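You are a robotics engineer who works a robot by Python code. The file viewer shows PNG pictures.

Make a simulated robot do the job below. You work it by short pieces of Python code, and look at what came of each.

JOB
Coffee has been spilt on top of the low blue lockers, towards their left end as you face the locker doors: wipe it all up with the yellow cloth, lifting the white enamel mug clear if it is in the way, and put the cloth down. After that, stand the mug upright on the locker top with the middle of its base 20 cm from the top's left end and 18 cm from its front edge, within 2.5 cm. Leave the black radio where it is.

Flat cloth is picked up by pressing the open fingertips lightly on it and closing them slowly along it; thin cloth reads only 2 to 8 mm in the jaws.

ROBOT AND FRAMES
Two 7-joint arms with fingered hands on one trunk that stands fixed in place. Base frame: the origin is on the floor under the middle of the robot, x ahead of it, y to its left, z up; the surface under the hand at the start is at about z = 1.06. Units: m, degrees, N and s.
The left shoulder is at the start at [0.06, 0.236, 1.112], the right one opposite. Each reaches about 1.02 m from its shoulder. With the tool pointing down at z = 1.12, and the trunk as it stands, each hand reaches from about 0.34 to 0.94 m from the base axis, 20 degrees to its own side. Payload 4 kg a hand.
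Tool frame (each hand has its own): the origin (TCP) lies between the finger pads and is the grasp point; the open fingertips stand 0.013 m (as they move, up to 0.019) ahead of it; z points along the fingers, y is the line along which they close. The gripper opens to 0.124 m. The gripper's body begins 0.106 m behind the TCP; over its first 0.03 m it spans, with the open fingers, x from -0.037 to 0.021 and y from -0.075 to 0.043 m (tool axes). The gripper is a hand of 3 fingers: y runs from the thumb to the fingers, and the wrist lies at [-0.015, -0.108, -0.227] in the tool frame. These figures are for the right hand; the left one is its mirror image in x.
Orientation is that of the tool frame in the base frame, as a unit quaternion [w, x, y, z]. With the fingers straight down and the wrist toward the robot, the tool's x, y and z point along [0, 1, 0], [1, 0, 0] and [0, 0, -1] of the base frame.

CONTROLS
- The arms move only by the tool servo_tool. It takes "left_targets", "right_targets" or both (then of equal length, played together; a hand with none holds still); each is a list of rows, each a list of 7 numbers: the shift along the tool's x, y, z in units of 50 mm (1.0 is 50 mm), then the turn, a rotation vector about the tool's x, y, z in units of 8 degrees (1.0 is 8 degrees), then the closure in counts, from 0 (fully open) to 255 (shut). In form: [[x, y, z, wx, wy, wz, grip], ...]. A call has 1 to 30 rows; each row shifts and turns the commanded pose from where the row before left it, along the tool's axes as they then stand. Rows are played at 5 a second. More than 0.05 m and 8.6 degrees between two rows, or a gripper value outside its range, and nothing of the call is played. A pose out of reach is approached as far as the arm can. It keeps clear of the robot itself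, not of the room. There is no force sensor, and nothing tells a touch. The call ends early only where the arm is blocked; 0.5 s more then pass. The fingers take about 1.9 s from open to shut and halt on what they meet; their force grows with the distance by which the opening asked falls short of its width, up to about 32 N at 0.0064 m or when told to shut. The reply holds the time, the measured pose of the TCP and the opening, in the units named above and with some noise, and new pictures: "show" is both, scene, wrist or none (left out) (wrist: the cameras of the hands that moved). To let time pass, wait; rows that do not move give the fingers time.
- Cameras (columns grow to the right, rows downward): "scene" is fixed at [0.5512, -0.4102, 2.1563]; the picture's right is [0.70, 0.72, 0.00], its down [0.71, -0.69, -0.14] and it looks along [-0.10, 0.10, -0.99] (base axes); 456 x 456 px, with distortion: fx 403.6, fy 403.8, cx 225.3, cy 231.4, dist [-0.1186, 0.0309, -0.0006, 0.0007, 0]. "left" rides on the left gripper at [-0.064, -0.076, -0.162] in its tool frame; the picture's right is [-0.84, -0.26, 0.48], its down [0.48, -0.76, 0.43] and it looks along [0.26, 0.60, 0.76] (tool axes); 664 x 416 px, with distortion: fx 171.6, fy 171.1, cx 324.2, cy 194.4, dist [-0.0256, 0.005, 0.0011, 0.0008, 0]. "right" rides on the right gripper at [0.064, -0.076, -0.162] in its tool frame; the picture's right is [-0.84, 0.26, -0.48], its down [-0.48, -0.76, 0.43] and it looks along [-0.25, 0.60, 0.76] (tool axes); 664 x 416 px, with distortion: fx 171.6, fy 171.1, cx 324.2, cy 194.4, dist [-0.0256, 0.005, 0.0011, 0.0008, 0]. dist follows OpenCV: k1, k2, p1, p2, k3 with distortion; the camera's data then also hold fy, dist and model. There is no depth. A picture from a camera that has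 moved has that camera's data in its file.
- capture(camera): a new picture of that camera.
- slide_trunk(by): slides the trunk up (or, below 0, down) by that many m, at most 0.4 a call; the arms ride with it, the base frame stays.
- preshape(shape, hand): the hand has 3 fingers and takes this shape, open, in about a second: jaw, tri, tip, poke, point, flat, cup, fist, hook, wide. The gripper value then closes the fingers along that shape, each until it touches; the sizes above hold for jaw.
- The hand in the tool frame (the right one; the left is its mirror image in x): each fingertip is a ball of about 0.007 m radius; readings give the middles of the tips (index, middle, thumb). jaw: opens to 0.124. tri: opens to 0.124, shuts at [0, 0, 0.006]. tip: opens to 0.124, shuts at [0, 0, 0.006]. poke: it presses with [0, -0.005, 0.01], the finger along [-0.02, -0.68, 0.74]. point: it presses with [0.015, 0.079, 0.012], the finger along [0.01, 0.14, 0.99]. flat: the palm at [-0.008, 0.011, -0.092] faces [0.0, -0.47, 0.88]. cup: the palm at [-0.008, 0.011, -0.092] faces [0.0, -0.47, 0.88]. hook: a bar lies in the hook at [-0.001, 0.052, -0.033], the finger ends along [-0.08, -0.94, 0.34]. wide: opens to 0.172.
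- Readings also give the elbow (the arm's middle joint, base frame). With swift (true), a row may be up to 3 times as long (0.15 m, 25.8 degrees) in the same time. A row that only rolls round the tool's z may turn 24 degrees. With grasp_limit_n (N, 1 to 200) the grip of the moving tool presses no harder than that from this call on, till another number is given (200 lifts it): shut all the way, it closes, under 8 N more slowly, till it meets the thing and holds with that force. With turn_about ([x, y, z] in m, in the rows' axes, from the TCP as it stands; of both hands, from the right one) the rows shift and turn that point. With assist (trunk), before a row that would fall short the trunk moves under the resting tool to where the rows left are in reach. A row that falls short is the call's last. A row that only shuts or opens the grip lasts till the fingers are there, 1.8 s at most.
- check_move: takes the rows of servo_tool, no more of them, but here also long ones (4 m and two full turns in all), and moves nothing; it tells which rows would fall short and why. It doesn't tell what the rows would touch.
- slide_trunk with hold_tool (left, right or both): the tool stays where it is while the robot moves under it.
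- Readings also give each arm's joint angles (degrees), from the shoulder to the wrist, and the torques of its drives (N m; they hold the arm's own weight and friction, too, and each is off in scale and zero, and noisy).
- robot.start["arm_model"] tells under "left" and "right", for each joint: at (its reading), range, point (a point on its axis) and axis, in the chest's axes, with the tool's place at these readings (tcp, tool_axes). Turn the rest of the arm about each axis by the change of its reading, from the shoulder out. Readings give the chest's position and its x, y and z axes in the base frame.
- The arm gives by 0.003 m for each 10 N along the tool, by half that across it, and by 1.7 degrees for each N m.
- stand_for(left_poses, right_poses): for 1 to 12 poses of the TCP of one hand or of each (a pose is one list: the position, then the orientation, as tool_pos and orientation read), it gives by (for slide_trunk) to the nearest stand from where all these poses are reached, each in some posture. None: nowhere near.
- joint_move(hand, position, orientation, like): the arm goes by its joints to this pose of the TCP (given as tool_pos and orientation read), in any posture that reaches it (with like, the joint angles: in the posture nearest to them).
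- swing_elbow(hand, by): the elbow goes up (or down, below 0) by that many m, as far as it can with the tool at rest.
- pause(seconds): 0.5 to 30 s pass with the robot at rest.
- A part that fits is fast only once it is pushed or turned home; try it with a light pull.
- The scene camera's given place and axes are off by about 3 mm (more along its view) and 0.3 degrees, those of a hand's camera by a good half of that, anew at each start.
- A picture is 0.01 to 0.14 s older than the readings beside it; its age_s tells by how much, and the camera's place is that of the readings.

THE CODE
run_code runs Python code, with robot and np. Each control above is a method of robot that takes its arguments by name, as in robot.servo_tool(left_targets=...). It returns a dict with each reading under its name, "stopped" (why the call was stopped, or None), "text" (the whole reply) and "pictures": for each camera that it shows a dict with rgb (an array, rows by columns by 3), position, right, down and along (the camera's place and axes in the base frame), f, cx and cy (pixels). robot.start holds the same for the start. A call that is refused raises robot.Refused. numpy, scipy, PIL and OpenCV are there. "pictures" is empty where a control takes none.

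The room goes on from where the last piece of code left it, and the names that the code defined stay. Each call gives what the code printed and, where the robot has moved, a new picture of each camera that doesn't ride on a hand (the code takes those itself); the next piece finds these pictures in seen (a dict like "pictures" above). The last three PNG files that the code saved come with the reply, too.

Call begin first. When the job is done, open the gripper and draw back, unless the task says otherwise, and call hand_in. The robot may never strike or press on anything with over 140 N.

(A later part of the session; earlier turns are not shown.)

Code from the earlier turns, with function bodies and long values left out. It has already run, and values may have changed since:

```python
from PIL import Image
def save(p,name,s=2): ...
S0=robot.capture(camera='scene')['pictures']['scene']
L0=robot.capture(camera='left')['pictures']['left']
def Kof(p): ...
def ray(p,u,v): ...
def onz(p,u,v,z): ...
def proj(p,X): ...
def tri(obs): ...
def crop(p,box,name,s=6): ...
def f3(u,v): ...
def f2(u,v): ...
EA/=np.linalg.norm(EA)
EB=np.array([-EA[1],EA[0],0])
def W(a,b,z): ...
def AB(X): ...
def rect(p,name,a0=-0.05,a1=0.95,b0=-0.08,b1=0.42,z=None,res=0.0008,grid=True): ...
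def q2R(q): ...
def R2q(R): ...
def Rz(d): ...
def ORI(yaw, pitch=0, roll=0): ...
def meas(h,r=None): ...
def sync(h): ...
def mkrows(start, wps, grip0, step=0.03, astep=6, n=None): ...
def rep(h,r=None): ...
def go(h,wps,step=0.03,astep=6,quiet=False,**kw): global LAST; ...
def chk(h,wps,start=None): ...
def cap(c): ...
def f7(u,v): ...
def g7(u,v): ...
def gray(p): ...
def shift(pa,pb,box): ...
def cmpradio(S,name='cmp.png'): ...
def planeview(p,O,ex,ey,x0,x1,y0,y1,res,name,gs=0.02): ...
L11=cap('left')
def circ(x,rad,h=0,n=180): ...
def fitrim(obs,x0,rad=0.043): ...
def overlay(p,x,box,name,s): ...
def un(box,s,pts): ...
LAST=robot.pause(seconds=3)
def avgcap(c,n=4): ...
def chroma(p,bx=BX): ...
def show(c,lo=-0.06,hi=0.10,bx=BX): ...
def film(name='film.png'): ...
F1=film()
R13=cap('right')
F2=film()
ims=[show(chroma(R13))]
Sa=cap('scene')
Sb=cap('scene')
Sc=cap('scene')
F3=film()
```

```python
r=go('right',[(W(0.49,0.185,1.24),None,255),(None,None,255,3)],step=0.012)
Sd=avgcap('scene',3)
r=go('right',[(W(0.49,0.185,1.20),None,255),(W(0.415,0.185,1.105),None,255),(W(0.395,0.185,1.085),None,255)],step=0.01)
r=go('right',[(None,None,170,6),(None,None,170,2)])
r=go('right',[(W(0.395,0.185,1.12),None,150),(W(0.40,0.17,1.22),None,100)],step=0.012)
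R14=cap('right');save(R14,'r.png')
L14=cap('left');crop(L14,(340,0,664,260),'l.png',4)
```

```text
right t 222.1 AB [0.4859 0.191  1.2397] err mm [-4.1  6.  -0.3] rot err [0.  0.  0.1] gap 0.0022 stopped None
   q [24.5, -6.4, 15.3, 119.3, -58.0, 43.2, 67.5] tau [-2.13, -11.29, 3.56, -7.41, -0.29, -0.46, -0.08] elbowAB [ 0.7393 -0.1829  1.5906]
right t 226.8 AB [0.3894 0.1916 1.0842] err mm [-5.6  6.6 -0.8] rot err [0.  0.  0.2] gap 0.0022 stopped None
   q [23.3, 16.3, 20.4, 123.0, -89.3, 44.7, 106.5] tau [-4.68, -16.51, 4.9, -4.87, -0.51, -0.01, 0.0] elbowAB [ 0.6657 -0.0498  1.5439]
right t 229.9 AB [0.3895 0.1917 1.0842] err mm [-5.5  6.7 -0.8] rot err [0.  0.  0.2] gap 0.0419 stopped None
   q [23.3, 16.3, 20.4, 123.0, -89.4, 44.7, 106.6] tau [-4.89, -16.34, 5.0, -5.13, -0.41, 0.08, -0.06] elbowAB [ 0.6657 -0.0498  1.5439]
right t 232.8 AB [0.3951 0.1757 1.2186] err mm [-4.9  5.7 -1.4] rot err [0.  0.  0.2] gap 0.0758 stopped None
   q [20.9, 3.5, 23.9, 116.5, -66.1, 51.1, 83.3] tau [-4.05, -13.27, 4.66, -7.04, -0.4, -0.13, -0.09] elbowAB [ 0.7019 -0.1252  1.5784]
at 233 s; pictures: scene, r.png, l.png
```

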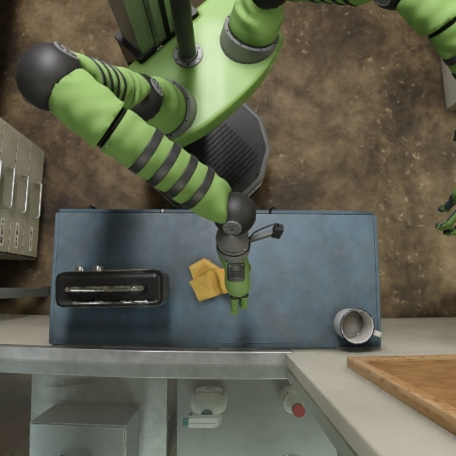

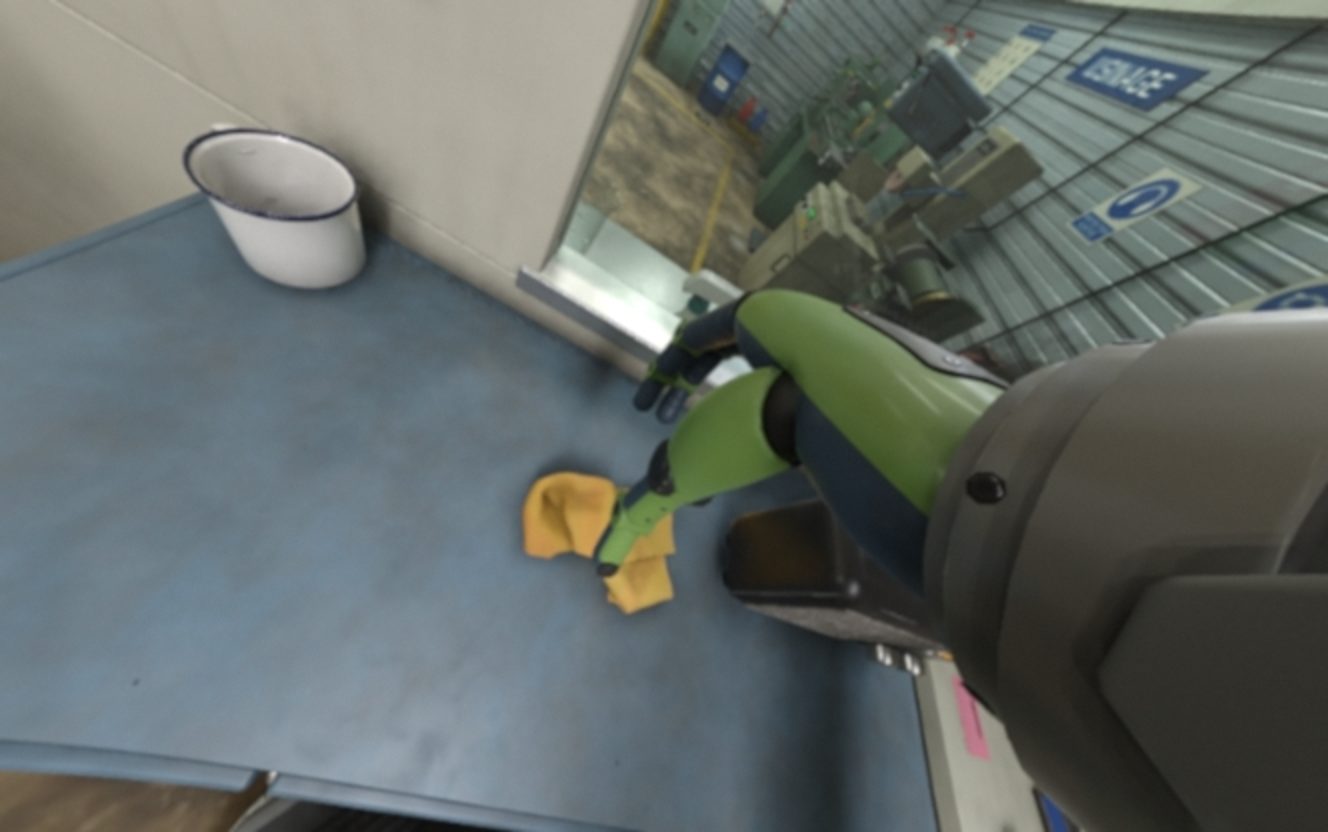

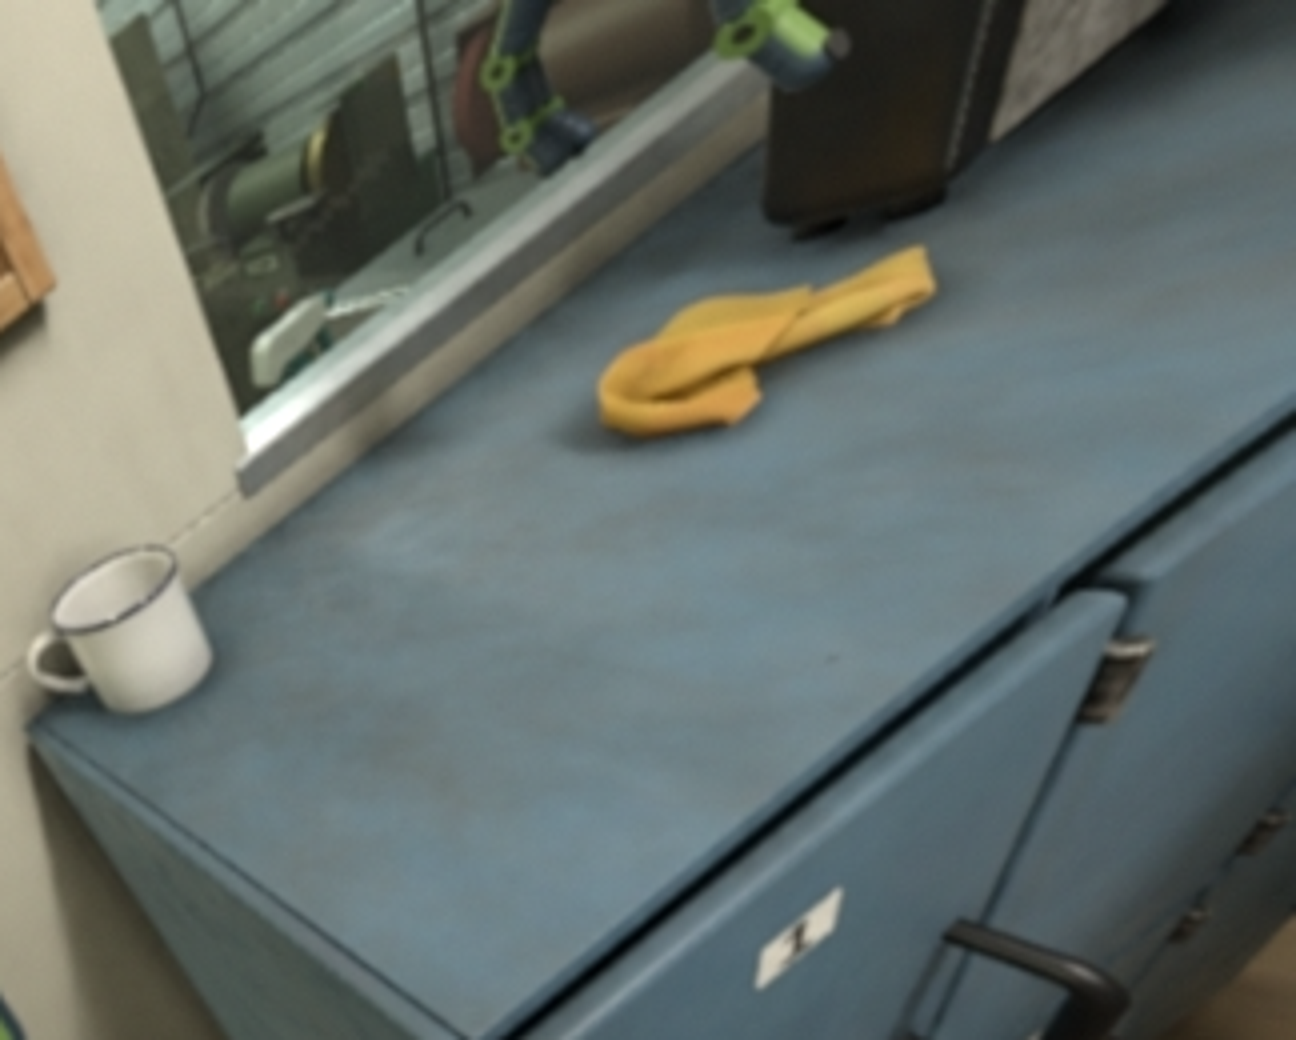

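```python
bx=dict(a0=0.19,a1=0.26,b0=-0.005,b1=0.055,res=0.0002,z=1.058)
Image.fromarray(np.hstack([rect(p,None,**bx) for p in (L0,L11,R13,R14)])).save('d.png')
sync('right')
go('right',[(W(0.46,0.10,1.25),ORI(-30,5),0)])
RM3=ORI(-33,24)
wp=[(W(0.03,0.13,1.21),ORI(-40,22),170),(W(0.099,0.2515,1.175),RM3,170),(None,None,170,2)]
chk('left',wp[:2]+[(W(0.099,0.2515,1.117),None,None),(W(0.209,0.13,1.135),None,None)])
go('left',wp,step=0.02)
L15=cap('left');planeview(L15,W(0,0,1.136),EA,EB,0.0,0.2,0.2,0.38,0.0003,'c3.png')
R15=cap('right');save(R15,'r.png')
```

```text
right t 234.7 AB [0.4606 0.1012 1.2498] err mm [ 0.6  1.2 -0.2] rot err [-0.1 -0.1 -0.3] gap 0.1168 stopped None
   q [19.5, -17.9, 17.7, 132.4, -57.2, 35.2, 62.0] tau [-1.6, -6.29, 2.86, -7.25, -0.23, -0.4, -0.09] elbowAB [ 0.7677 -0.2557  1.5922]
every row is in reach
left fingertips at the last pose, as now bent (base frame): [[0.669, -0.231, 1.142], [0.679, -0.217, 1.142], [0.634, -0.199, 1.118]]
left t 238.9 AB [0.0989 0.2539 1.1762] err mm [-0.1  2.4  1.2] rot err [ 0.1 -0.  -0.3] gap 0.0413 stopped None
   q [-48.5, 65.4, -37.9, 61.4, -113.0, -14.9, 125.2] tau [-9.65, -27.88, -2.57, -10.57, 0.5, 0.53, -0.05] elbowAB [ 0.2661 -0.2669  1.4303]
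at 239 s; pictures: scene, d.png, c3.png, r.png
```

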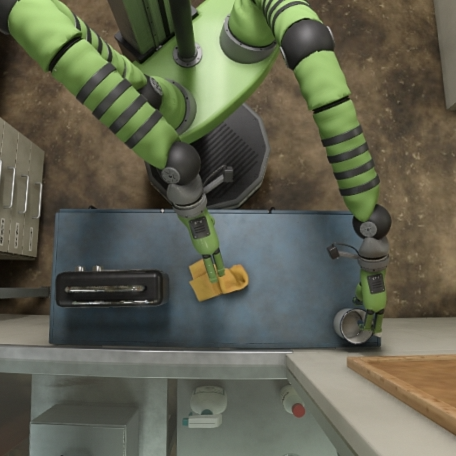

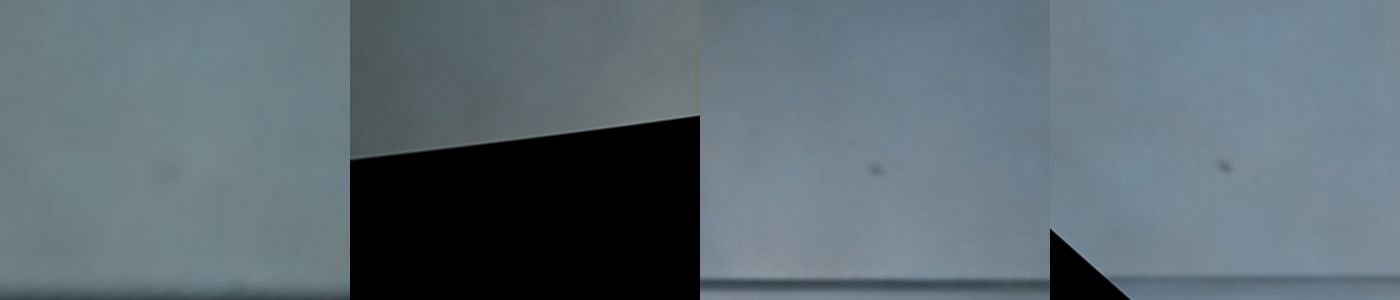

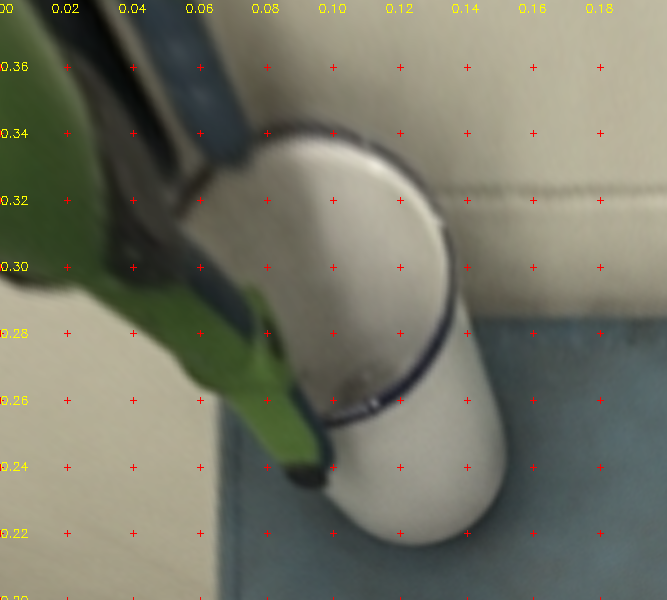

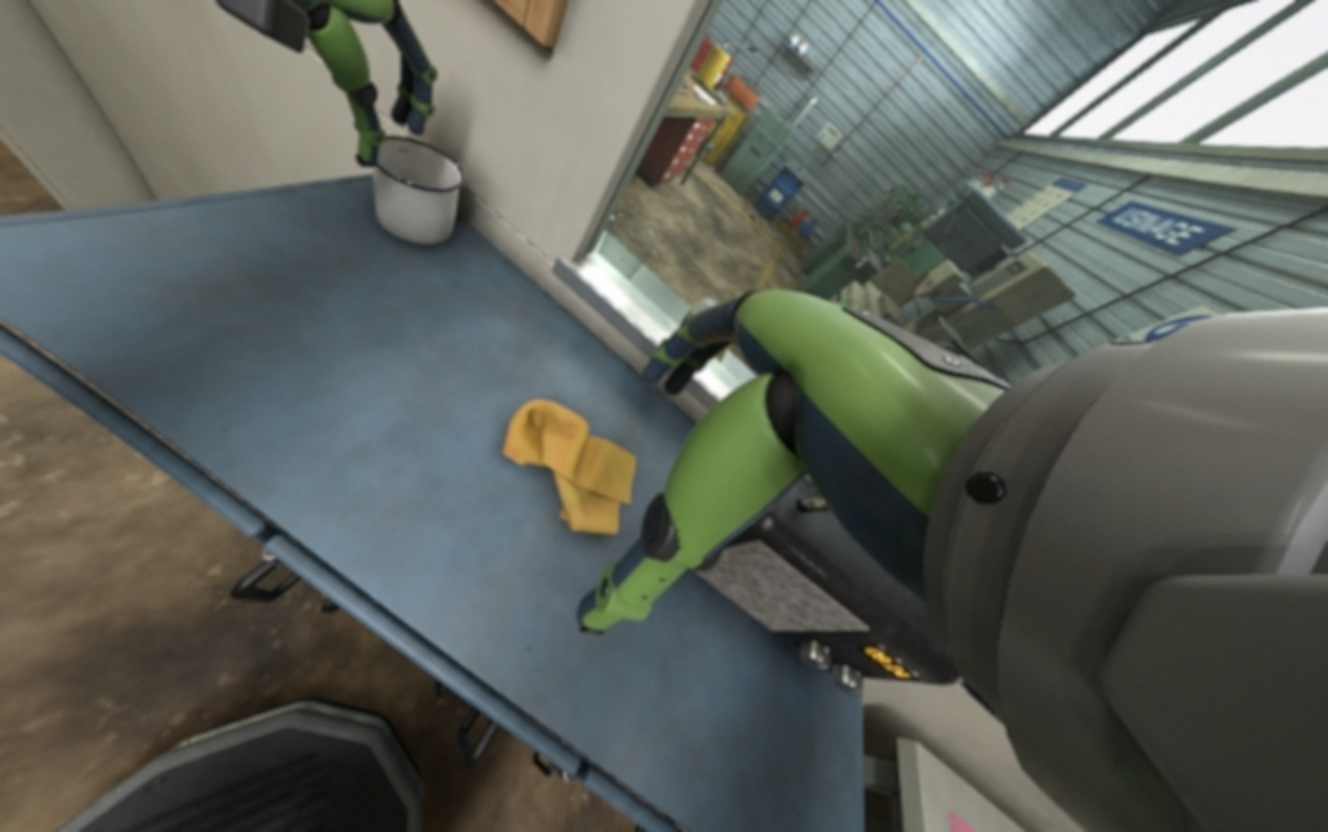

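```python
go('left',[(W(0.1005,0.252,1.15),None,170),(W(0.1005,0.252,1.116),None,170),(None,None,170,2)],step=0.01)
L6=cap('left');crop(L6,(260,130,440,330),'c1.png',4)
r=go('left',[(None,None,235,7),(None,None,255,2),(None,None,255,3)],grasp_limit_n=12); print(r['left_fingertips'])
L7=cap('left');crop(L7,(260,130,440,330),'c2.png',4)
r=go('left',[(W(0.103,0.249,1.131),None,255,4),(None,None,255,3)]); print(r['left_fingertips'])
L8=cap('left');crop(L8,(260,130,440,330),'c3.png',4)
R8=cap('right');crop(R8,(120,0,300,200),'r.png',4)
Image.fromarray(np.hstack([np.array(Image.open(n)) for n in('c1.png','c2.png')])).save('c1.png')
```

```text
left t 243.3 AB [0.1014 0.2556 1.116 ] err mm [0.9 3.6 0. ] rot err [ 0.1 -0.  -0.3] gap 0.0413 stopped None
   q [-40.5, 65.2, -21.8, 64.2, -107.1, -4.7, 107.5] tau [-10.4, -29.33, -0.5, -10.07, 0.26, 0.13, -0.04] elbowAB [ 0.226  -0.2697  1.4183]
left t 247.8 AB [0.1014 0.2554 1.1161] err mm [0.9 3.4 0.1] rot err [ 0.1 -0.  -0.3] gap 0.0049 stopped None
   q [-40.6, 65.2, -22.0, 64.2, -107.1, -4.8, 107.7] tau [-10.91, -29.29, -0.89, -10.2, 0.29, 0.15, 0.05] elbowAB [ 0.226  -0.2697  1.4183]
[[-0.0074, 0.0081, 0.0051], [0.0081, 0.01, 0.0051], [-0.0003, -0.007, 0.0076]]
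left t 249.7 AB [0.1035 0.2513 1.1312] err mm [0.5 2.3 0.2] rot err [ 0.3 -0.1 -0.3] gap 0.0028 stopped None
   q [-43.3, 64.6, -26.3, 64.9, -107.2, -7.0, 110.9] tau [-10.47, -29.87, -1.13, -10.89, 0.39, 0.41, 0.0] elbowAB [ 0.2366 -0.2706  1.4273]
[[-0.0074, 0.0081, 0.0051], [0.0081, 0.01, 0.0051], [0.0001, -0.0084, 0.0068]]
at 250 s; pictures: scene, c3.png, r.png, c1.png
```

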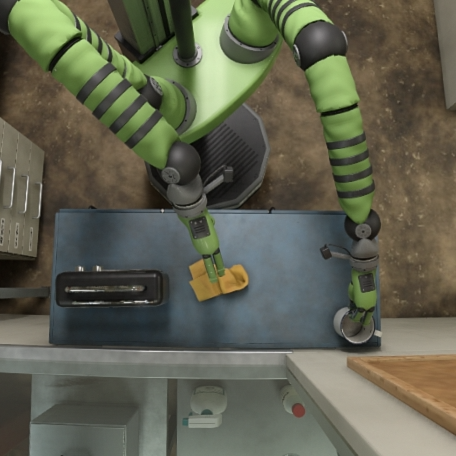

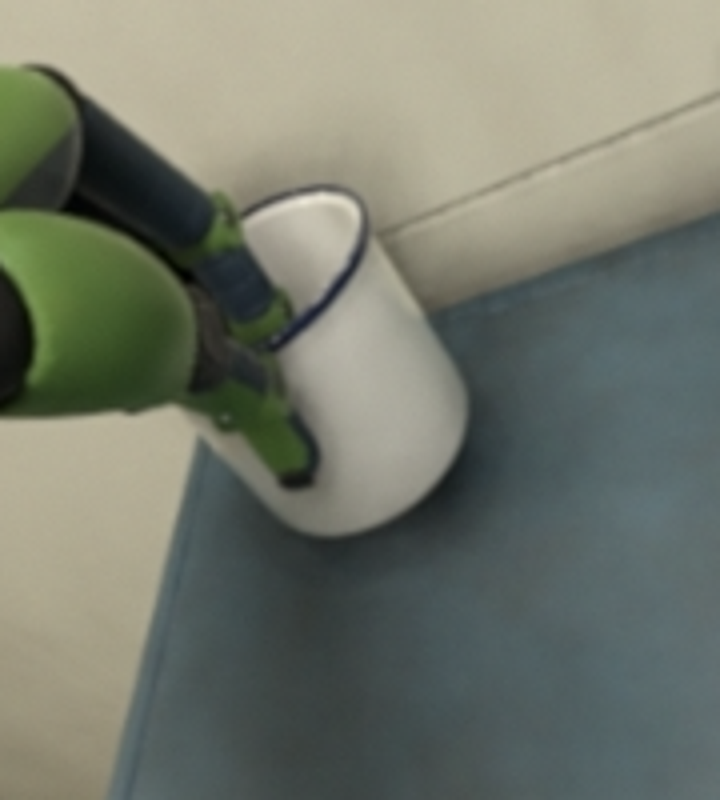

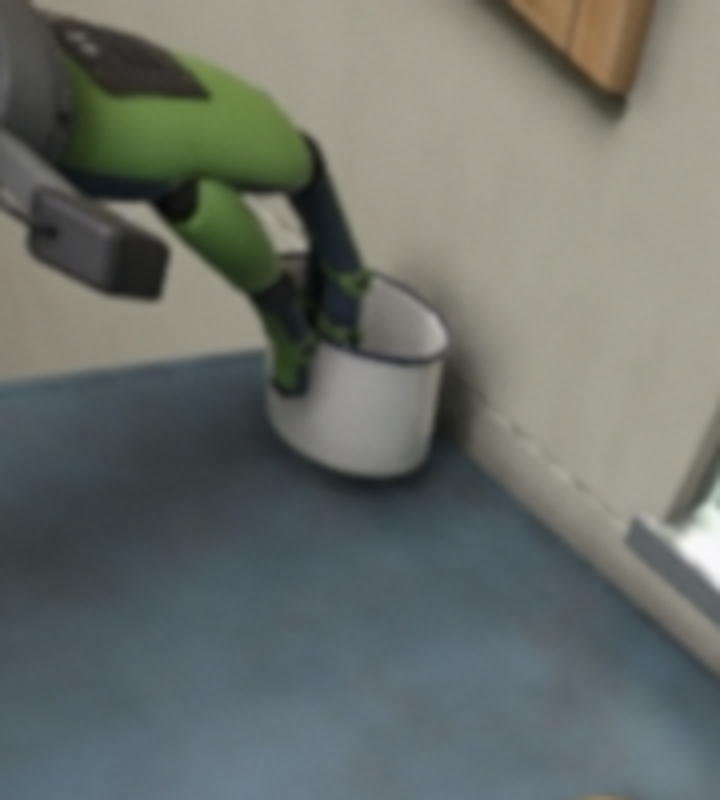

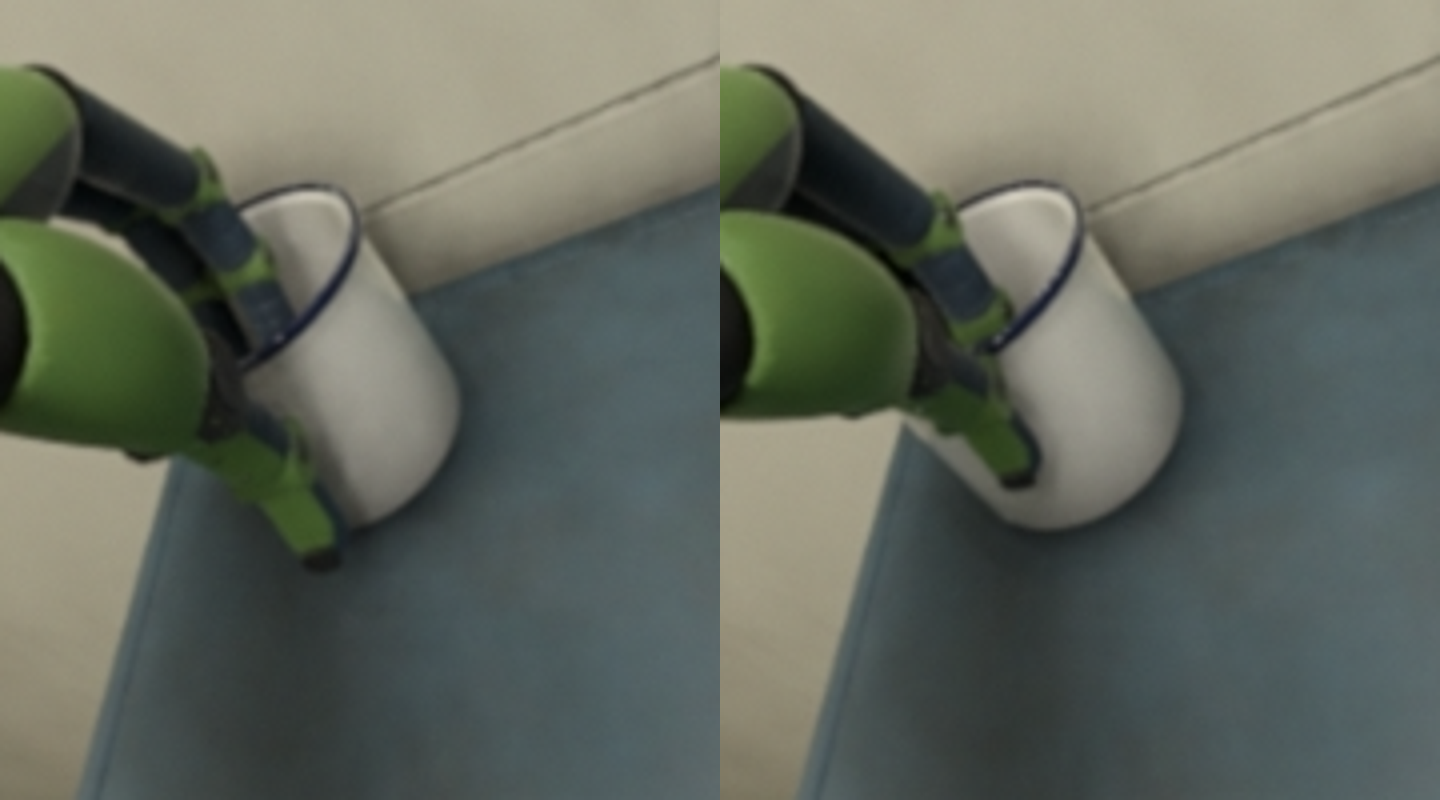

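```python
for t in (0.5,1.0):
    r=go('left',[(W(0.103+(0.208-0.103)*t,0.249+(0.132-0.249)*t,1.131),None,255)],step=0.007); print(r['left_fingertips'])
    if r['left_finger_gap']<0.0003: print('check');break
L8=cap('left');crop(L8,(260,130,440,330),'c3.png',4)
R8=cap('right');crop(R8,(40,0,280,240),'r.png',4)
S=cap('scene');planeview(S,W(0,0,1.148),EA,EB,0.10,0.30,0.08,0.28,0.0003,'c2.png')
```

```text
left t 254.8 AB [0.1567 0.1932 1.1326] err mm [1.2 2.7 1.6] rot err [ 0.1  0.  -0.4] gap 0.0029 stopped None
   q [-29.8, 52.7, 5.5, 84.4, -124.6, 15.1, 108.4] tau [-10.87, -27.96, 3.61, -9.61, -0.03, 0.21, -0.04] elbowAB [ 0.1708 -0.3314  1.468 ]
[[-0.008, 0.0075, 0.0041], [0.0084, 0.0092, 0.0047], [-0.0006, -0.0078, 0.007]]
left t 257.8 AB [0.2098 0.134  1.1314] err mm [1.8 2.  0.4] rot err [ 0.2  0.  -0.3] gap 0.0041 stopped None
   q [-27.6, 46.5, 13.4, 99.6, -132.6, 25.7, 116.5] tau [-9.81, -23.97, 4.47, -9.3, -0.23, 0.39, -0.02] elbowAB [ 0.1583 -0.3635  1.4965]
[[-0.0071, 0.0077, 0.0037], [0.0088, 0.0091, 0.0041], [0.0001, -0.0085, 0.0072]]
at 258 s; pictures: scene, c3.png, r.png, c2.png
```

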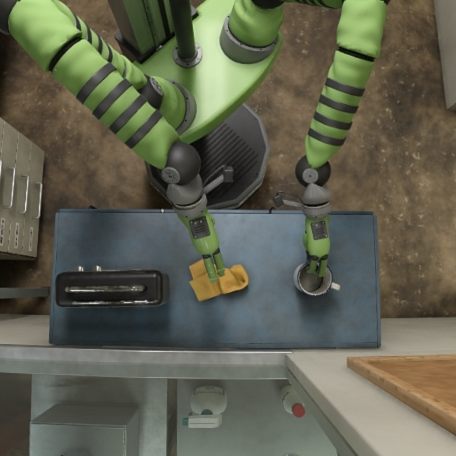

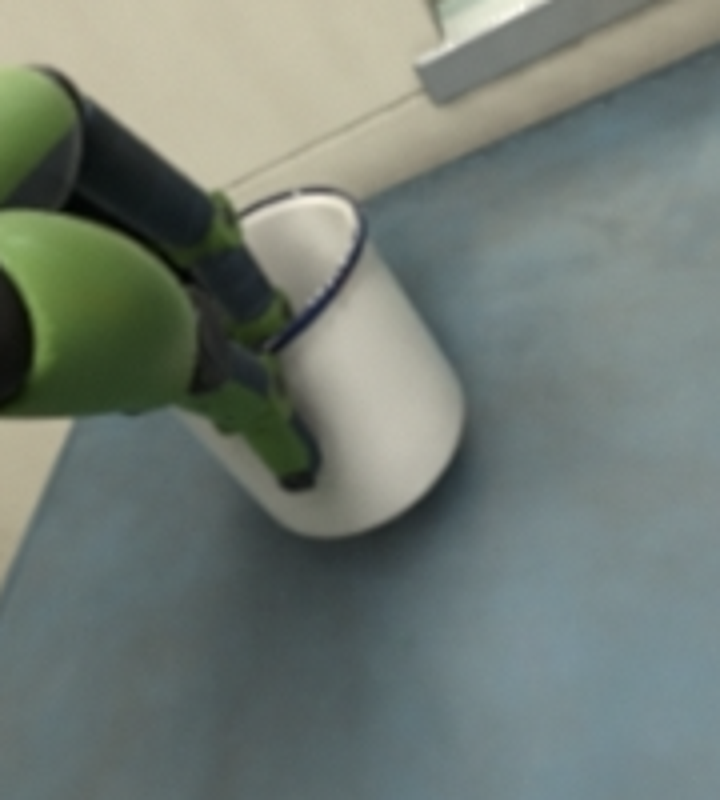

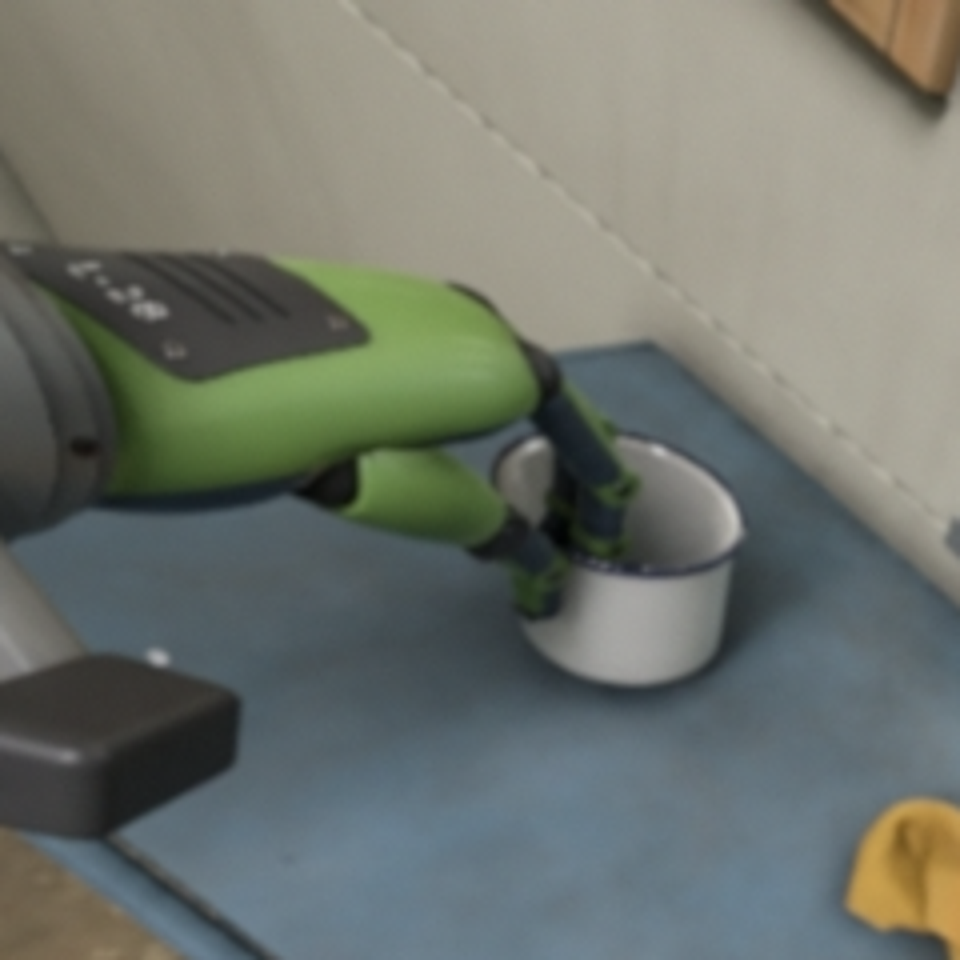

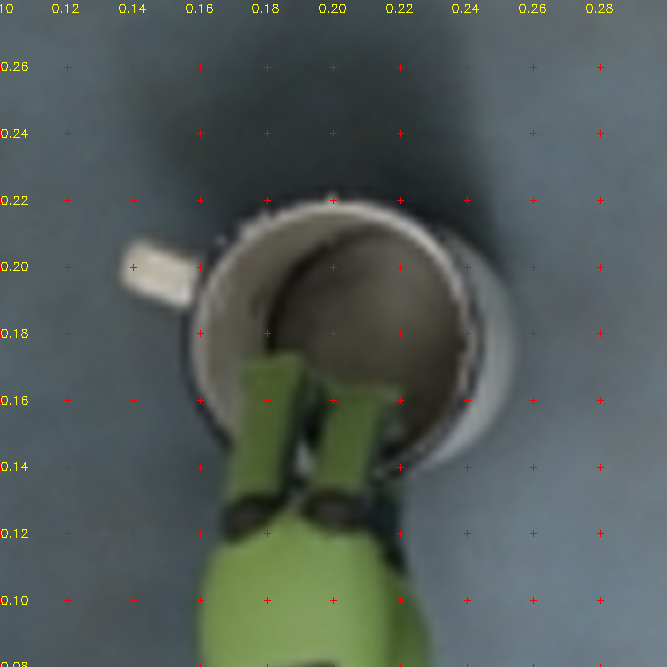

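```python
for z in (1.123,1.119,1.1165,1.1145):
    r=go('left',[(W(0.2085,0.134,z),None,255,2)],step=0.004)
    if r['left_joint torques'][3]>-7.8: break
r=go('left',[(None,None,230,3),(None,None,200,4),(None,None,178,3),(None,None,178,2)])
L8=cap('left');crop(L8,(260,130,440,330),'c3.png',4)
r=go('left',[(W(0.2085,0.134,1.18),None,178)],step=0.01)
L16=cap('left');planeview(L16,W(0,0,1.136),EA,EB,0.10,0.30,0.08,0.28,0.0003,'c1.png')
R8=cap('right');crop(R8,(40,0,280,240),'r.png',4)
```

```text
left t 261.4 AB [0.2098 0.1367 1.1244] err mm [1.3 2.7 1.4] rot err [ 0.3 -0.1 -0.2] gap 0.0041 stopped None
   q [-27.1, 47.5, 13.9, 99.4, -133.5, 26.3, 117.1] tau [-8.87, -24.4, 5.13, -8.95, -0.39, 0.54, 0.07] elbowAB [ 0.1583 -0.3616  1.4906]
left t 262.1 AB [0.2101 0.1363 1.1205] err mm [1.6 2.3 1.5] rot err [ 0.3 -0.1 -0.2] gap 0.0041 stopped None
   q [-26.7, 47.9, 14.3, 99.4, -134.3, 26.7, 117.5] tau [-8.95, -24.31, 5.15, -8.61, -0.38, 0.56, 0.04] elbowAB [ 0.1565 -0.3587  1.4886]
left t 262.6 AB [0.2101 0.1355 1.1168] err mm [1.6 1.5 0.3] rot err [ 0.2 -0.1 -0.3] gap 0.004 stopped None
   q [-26.5, 48.1, 14.5, 99.5, -134.7, 26.9, 117.7] tau [-8.92, -24.01, 4.89, -8.54, -0.35, 0.56, 0.07] elbowAB [ 0.1514 -0.3573  1.4857]
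left t 263.3 AB [0.2108 0.1365 1.1156] err mm [2.3 2.5 1.1] rot err [ 0.2 -0.1 -0.3] gap 0.0041 stopped None
   q [-26.2, 48.3, 14.8, 99.7, -135.4, 27.3, 118.1] tau [-8.38, -23.31, 4.81, -8.18, -0.23, 0.44, 0.01] elbowAB [ 0.1526 -0.3566  1.4889]
left t 267.5 AB [0.2106 0.1365 1.1154] err mm [2.1 2.5 0.9] rot err [ 0.2 -0.1 -0.3] gap 0.0375 stopped None
   q [-26.2, 48.3, 14.8, 99.7, -135.4, 27.3, 118.1] tau [-9.2, -23.55, 4.53, -8.26, -0.23, 0.39, 0.02] elbowAB [ 0.1538 -0.3547  1.4842]
left t 270.1 AB [0.2113 0.1365 1.1796] err mm [ 2.8  2.5 -0.4] rot err [ 0.2 -0.1 -0.3] gap 0.0376 stopped None
   q [-32.5, 42.7, 8.9, 97.2, -120.7, 21.1, 107.9] tau [-8.19, -22.07, 3.78, -9.42, -0.21, 0.29, 0.04] elbowAB [ 0.1796 -0.3794  1.5195]
at 271 s; pictures: scene, c3.png, c1.png, r.png
```

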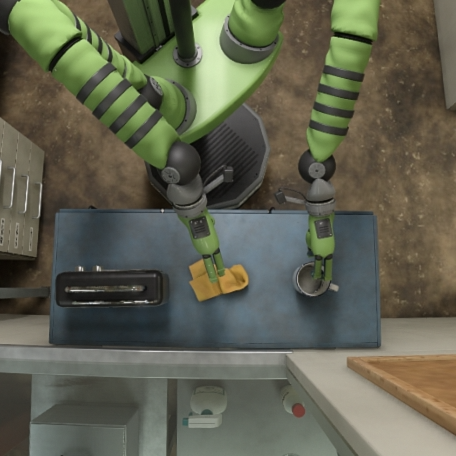

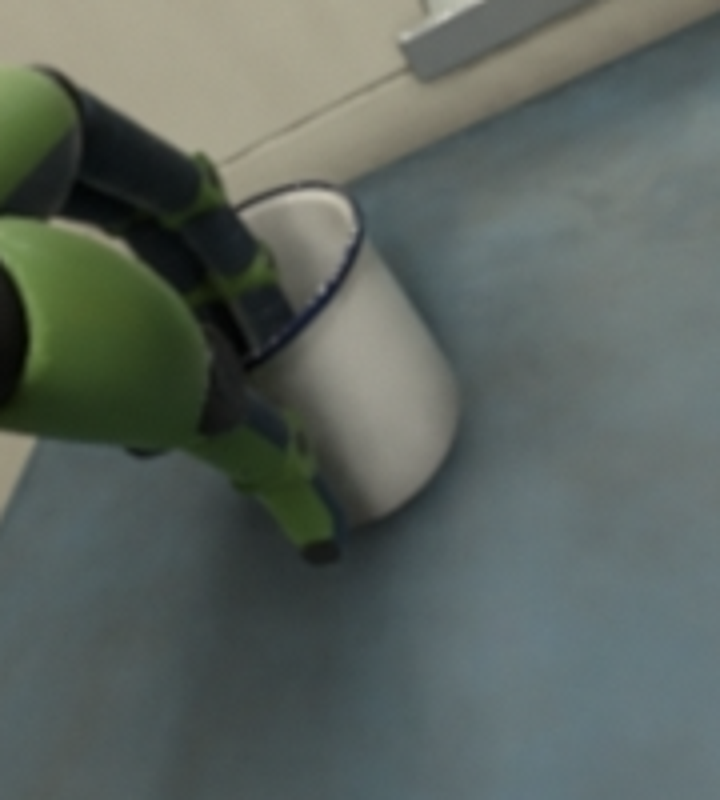

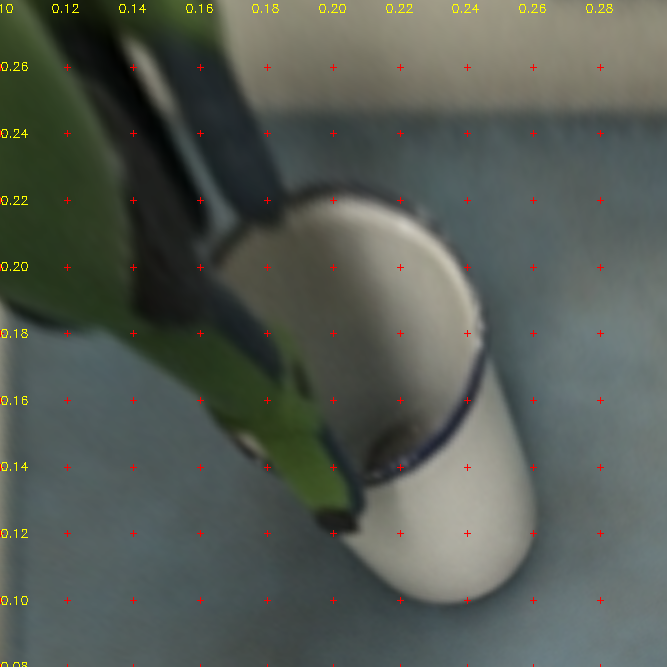

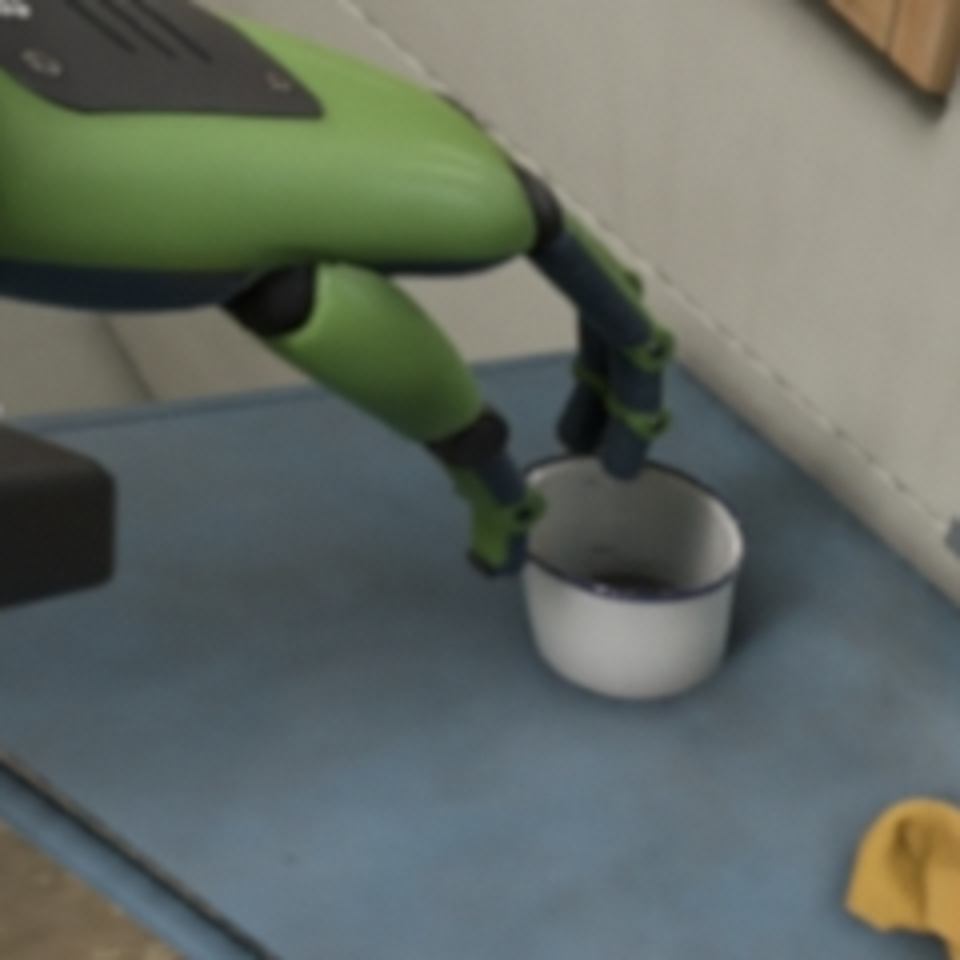

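```python
go('left',[(W(0.19,0.08,1.25),ORI(-35,15),178),(W(0.10,-0.10,1.31),ORI(-25,5),0),(None,None,0,2)],step=0.02,grasp_limit_n=200)
go('right',[(W(0.50,0.05,1.32),ORI(-20,0),0),(W(0.56,-0.02,1.36),ORI(-10,0),0)],step=0.02)
LAST=robot.pause(seconds=2)
SF=avgcap('scene');LF=avgcap('left',2)
rect(SF,'rs.png',z=1.058)
planeview(SF,W(0,0,1.136),EA,EB,0.10,0.30,0.08,0.28,0.0003,'c1.png')
planeview(LF,W(0,0,1.136),EA,EB,0.10,0.30,0.08,0.28,0.0003,'c2.png')
Image.fromarray(np.hstack([np.array(Image.open(n)) for n in('c1.png','c2.png')])).save('c1.png')
bx=dict(a0=-0.02,a1=0.92,b0=-0.03,b1=0.38,res=0.0008)
Image.fromarray(np.vstack([show(chroma(SF,bx)-chroma(S0,bx),bx=bx),rect(LF,None,z=1.058,**bx)])).save('d.png')
print(shift(S0,SF,(70,260,105,276)))
```

```text
left t 277.2 AB [ 0.1    -0.0959  1.3117] err mm [0.  4.1 1.7] rot err [ 0.1  0.2 -0.1] gap 0.1185 stopped None
   q [-13.4, 11.7, 20.4, 105.6, -39.8, 36.8, 27.3] tau [-7.01, -12.91, 3.74, -10.19, -0.1, -0.75, 0.03] elbowAB [ 0.1658 -0.5898  1.5836]
right t 280.6 AB [ 0.5602 -0.0211  1.3604] err mm [ 0.2 -1.1  0.4] rot err [ 0.1 -0.2 -0.2] gap 0.1168 stopped None
   q [-2.9, -42.1, 3.0, 127.3, -27.3, 60.5, 15.0] tau [2.43, 4.49, 3.97, -7.05, -0.11, -0.89, -0.02] elbowAB [ 0.895  -0.3551  1.5102]
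(array([ 0.2087, -0.7964], dtype=float32), 0.976610949880394)
at 283 s; pictures: scene, c2.png, c1.png, d.png
```

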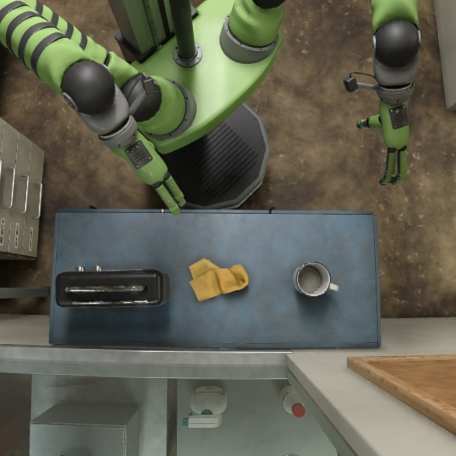

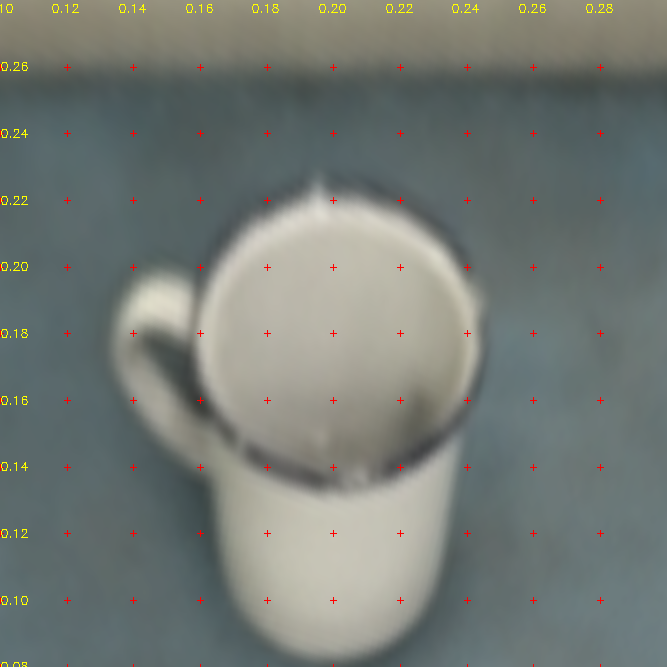

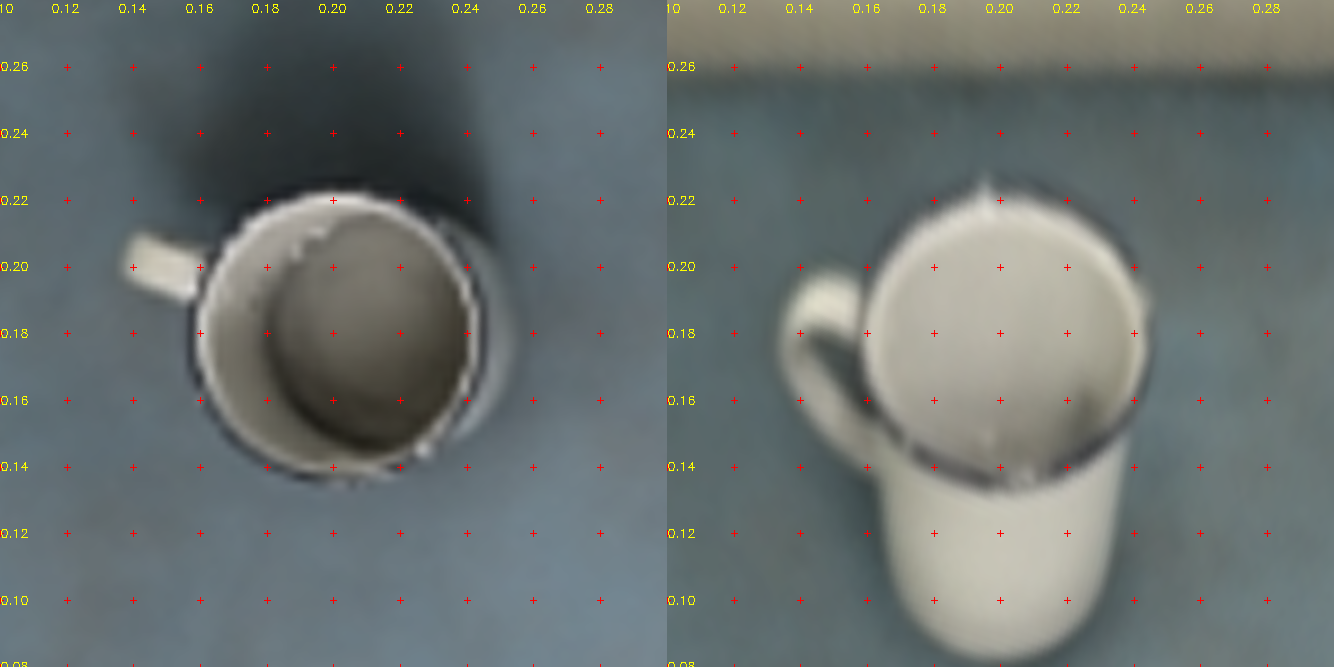

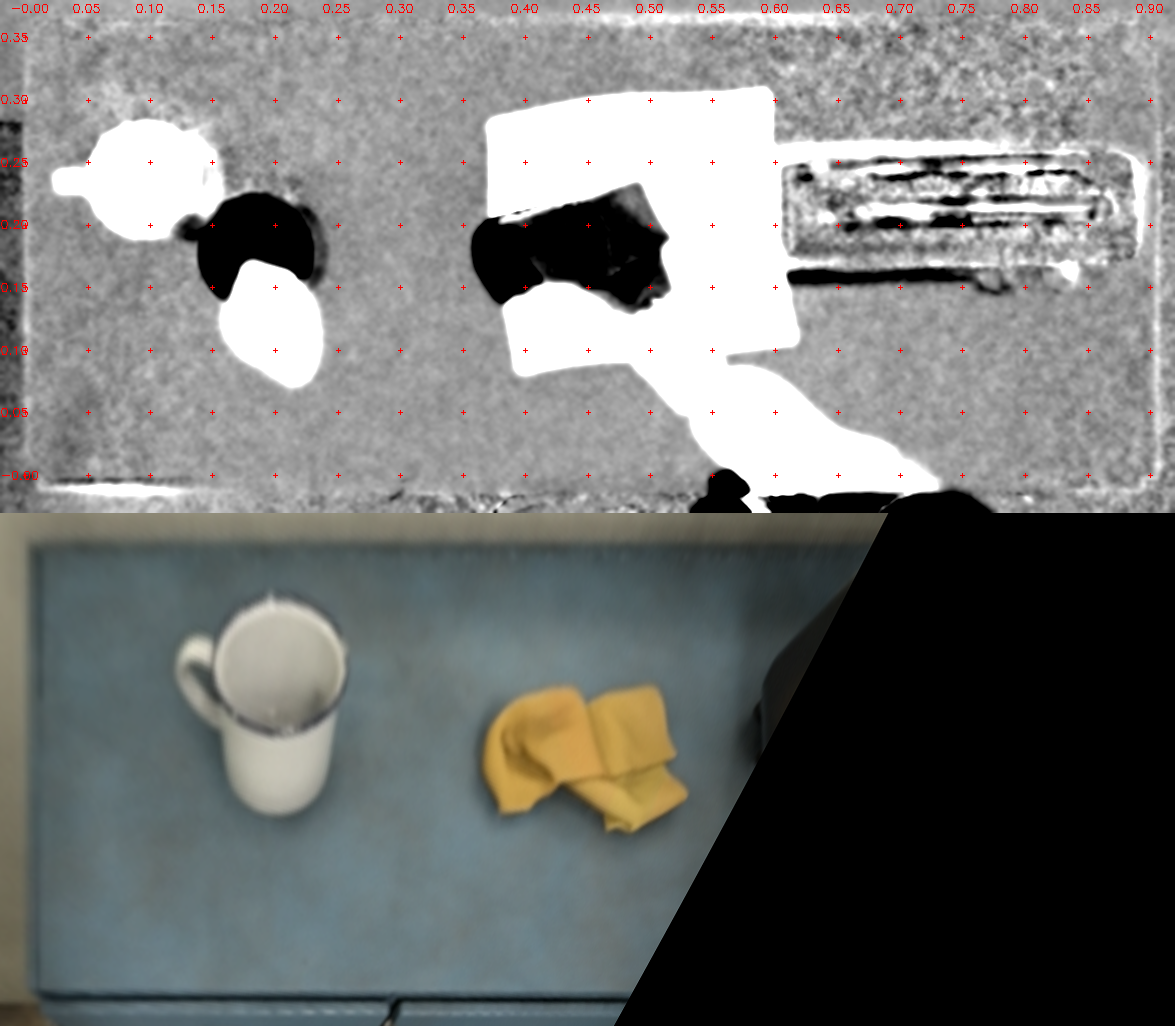

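Request:
hand_in()

```text
Handed in.
```

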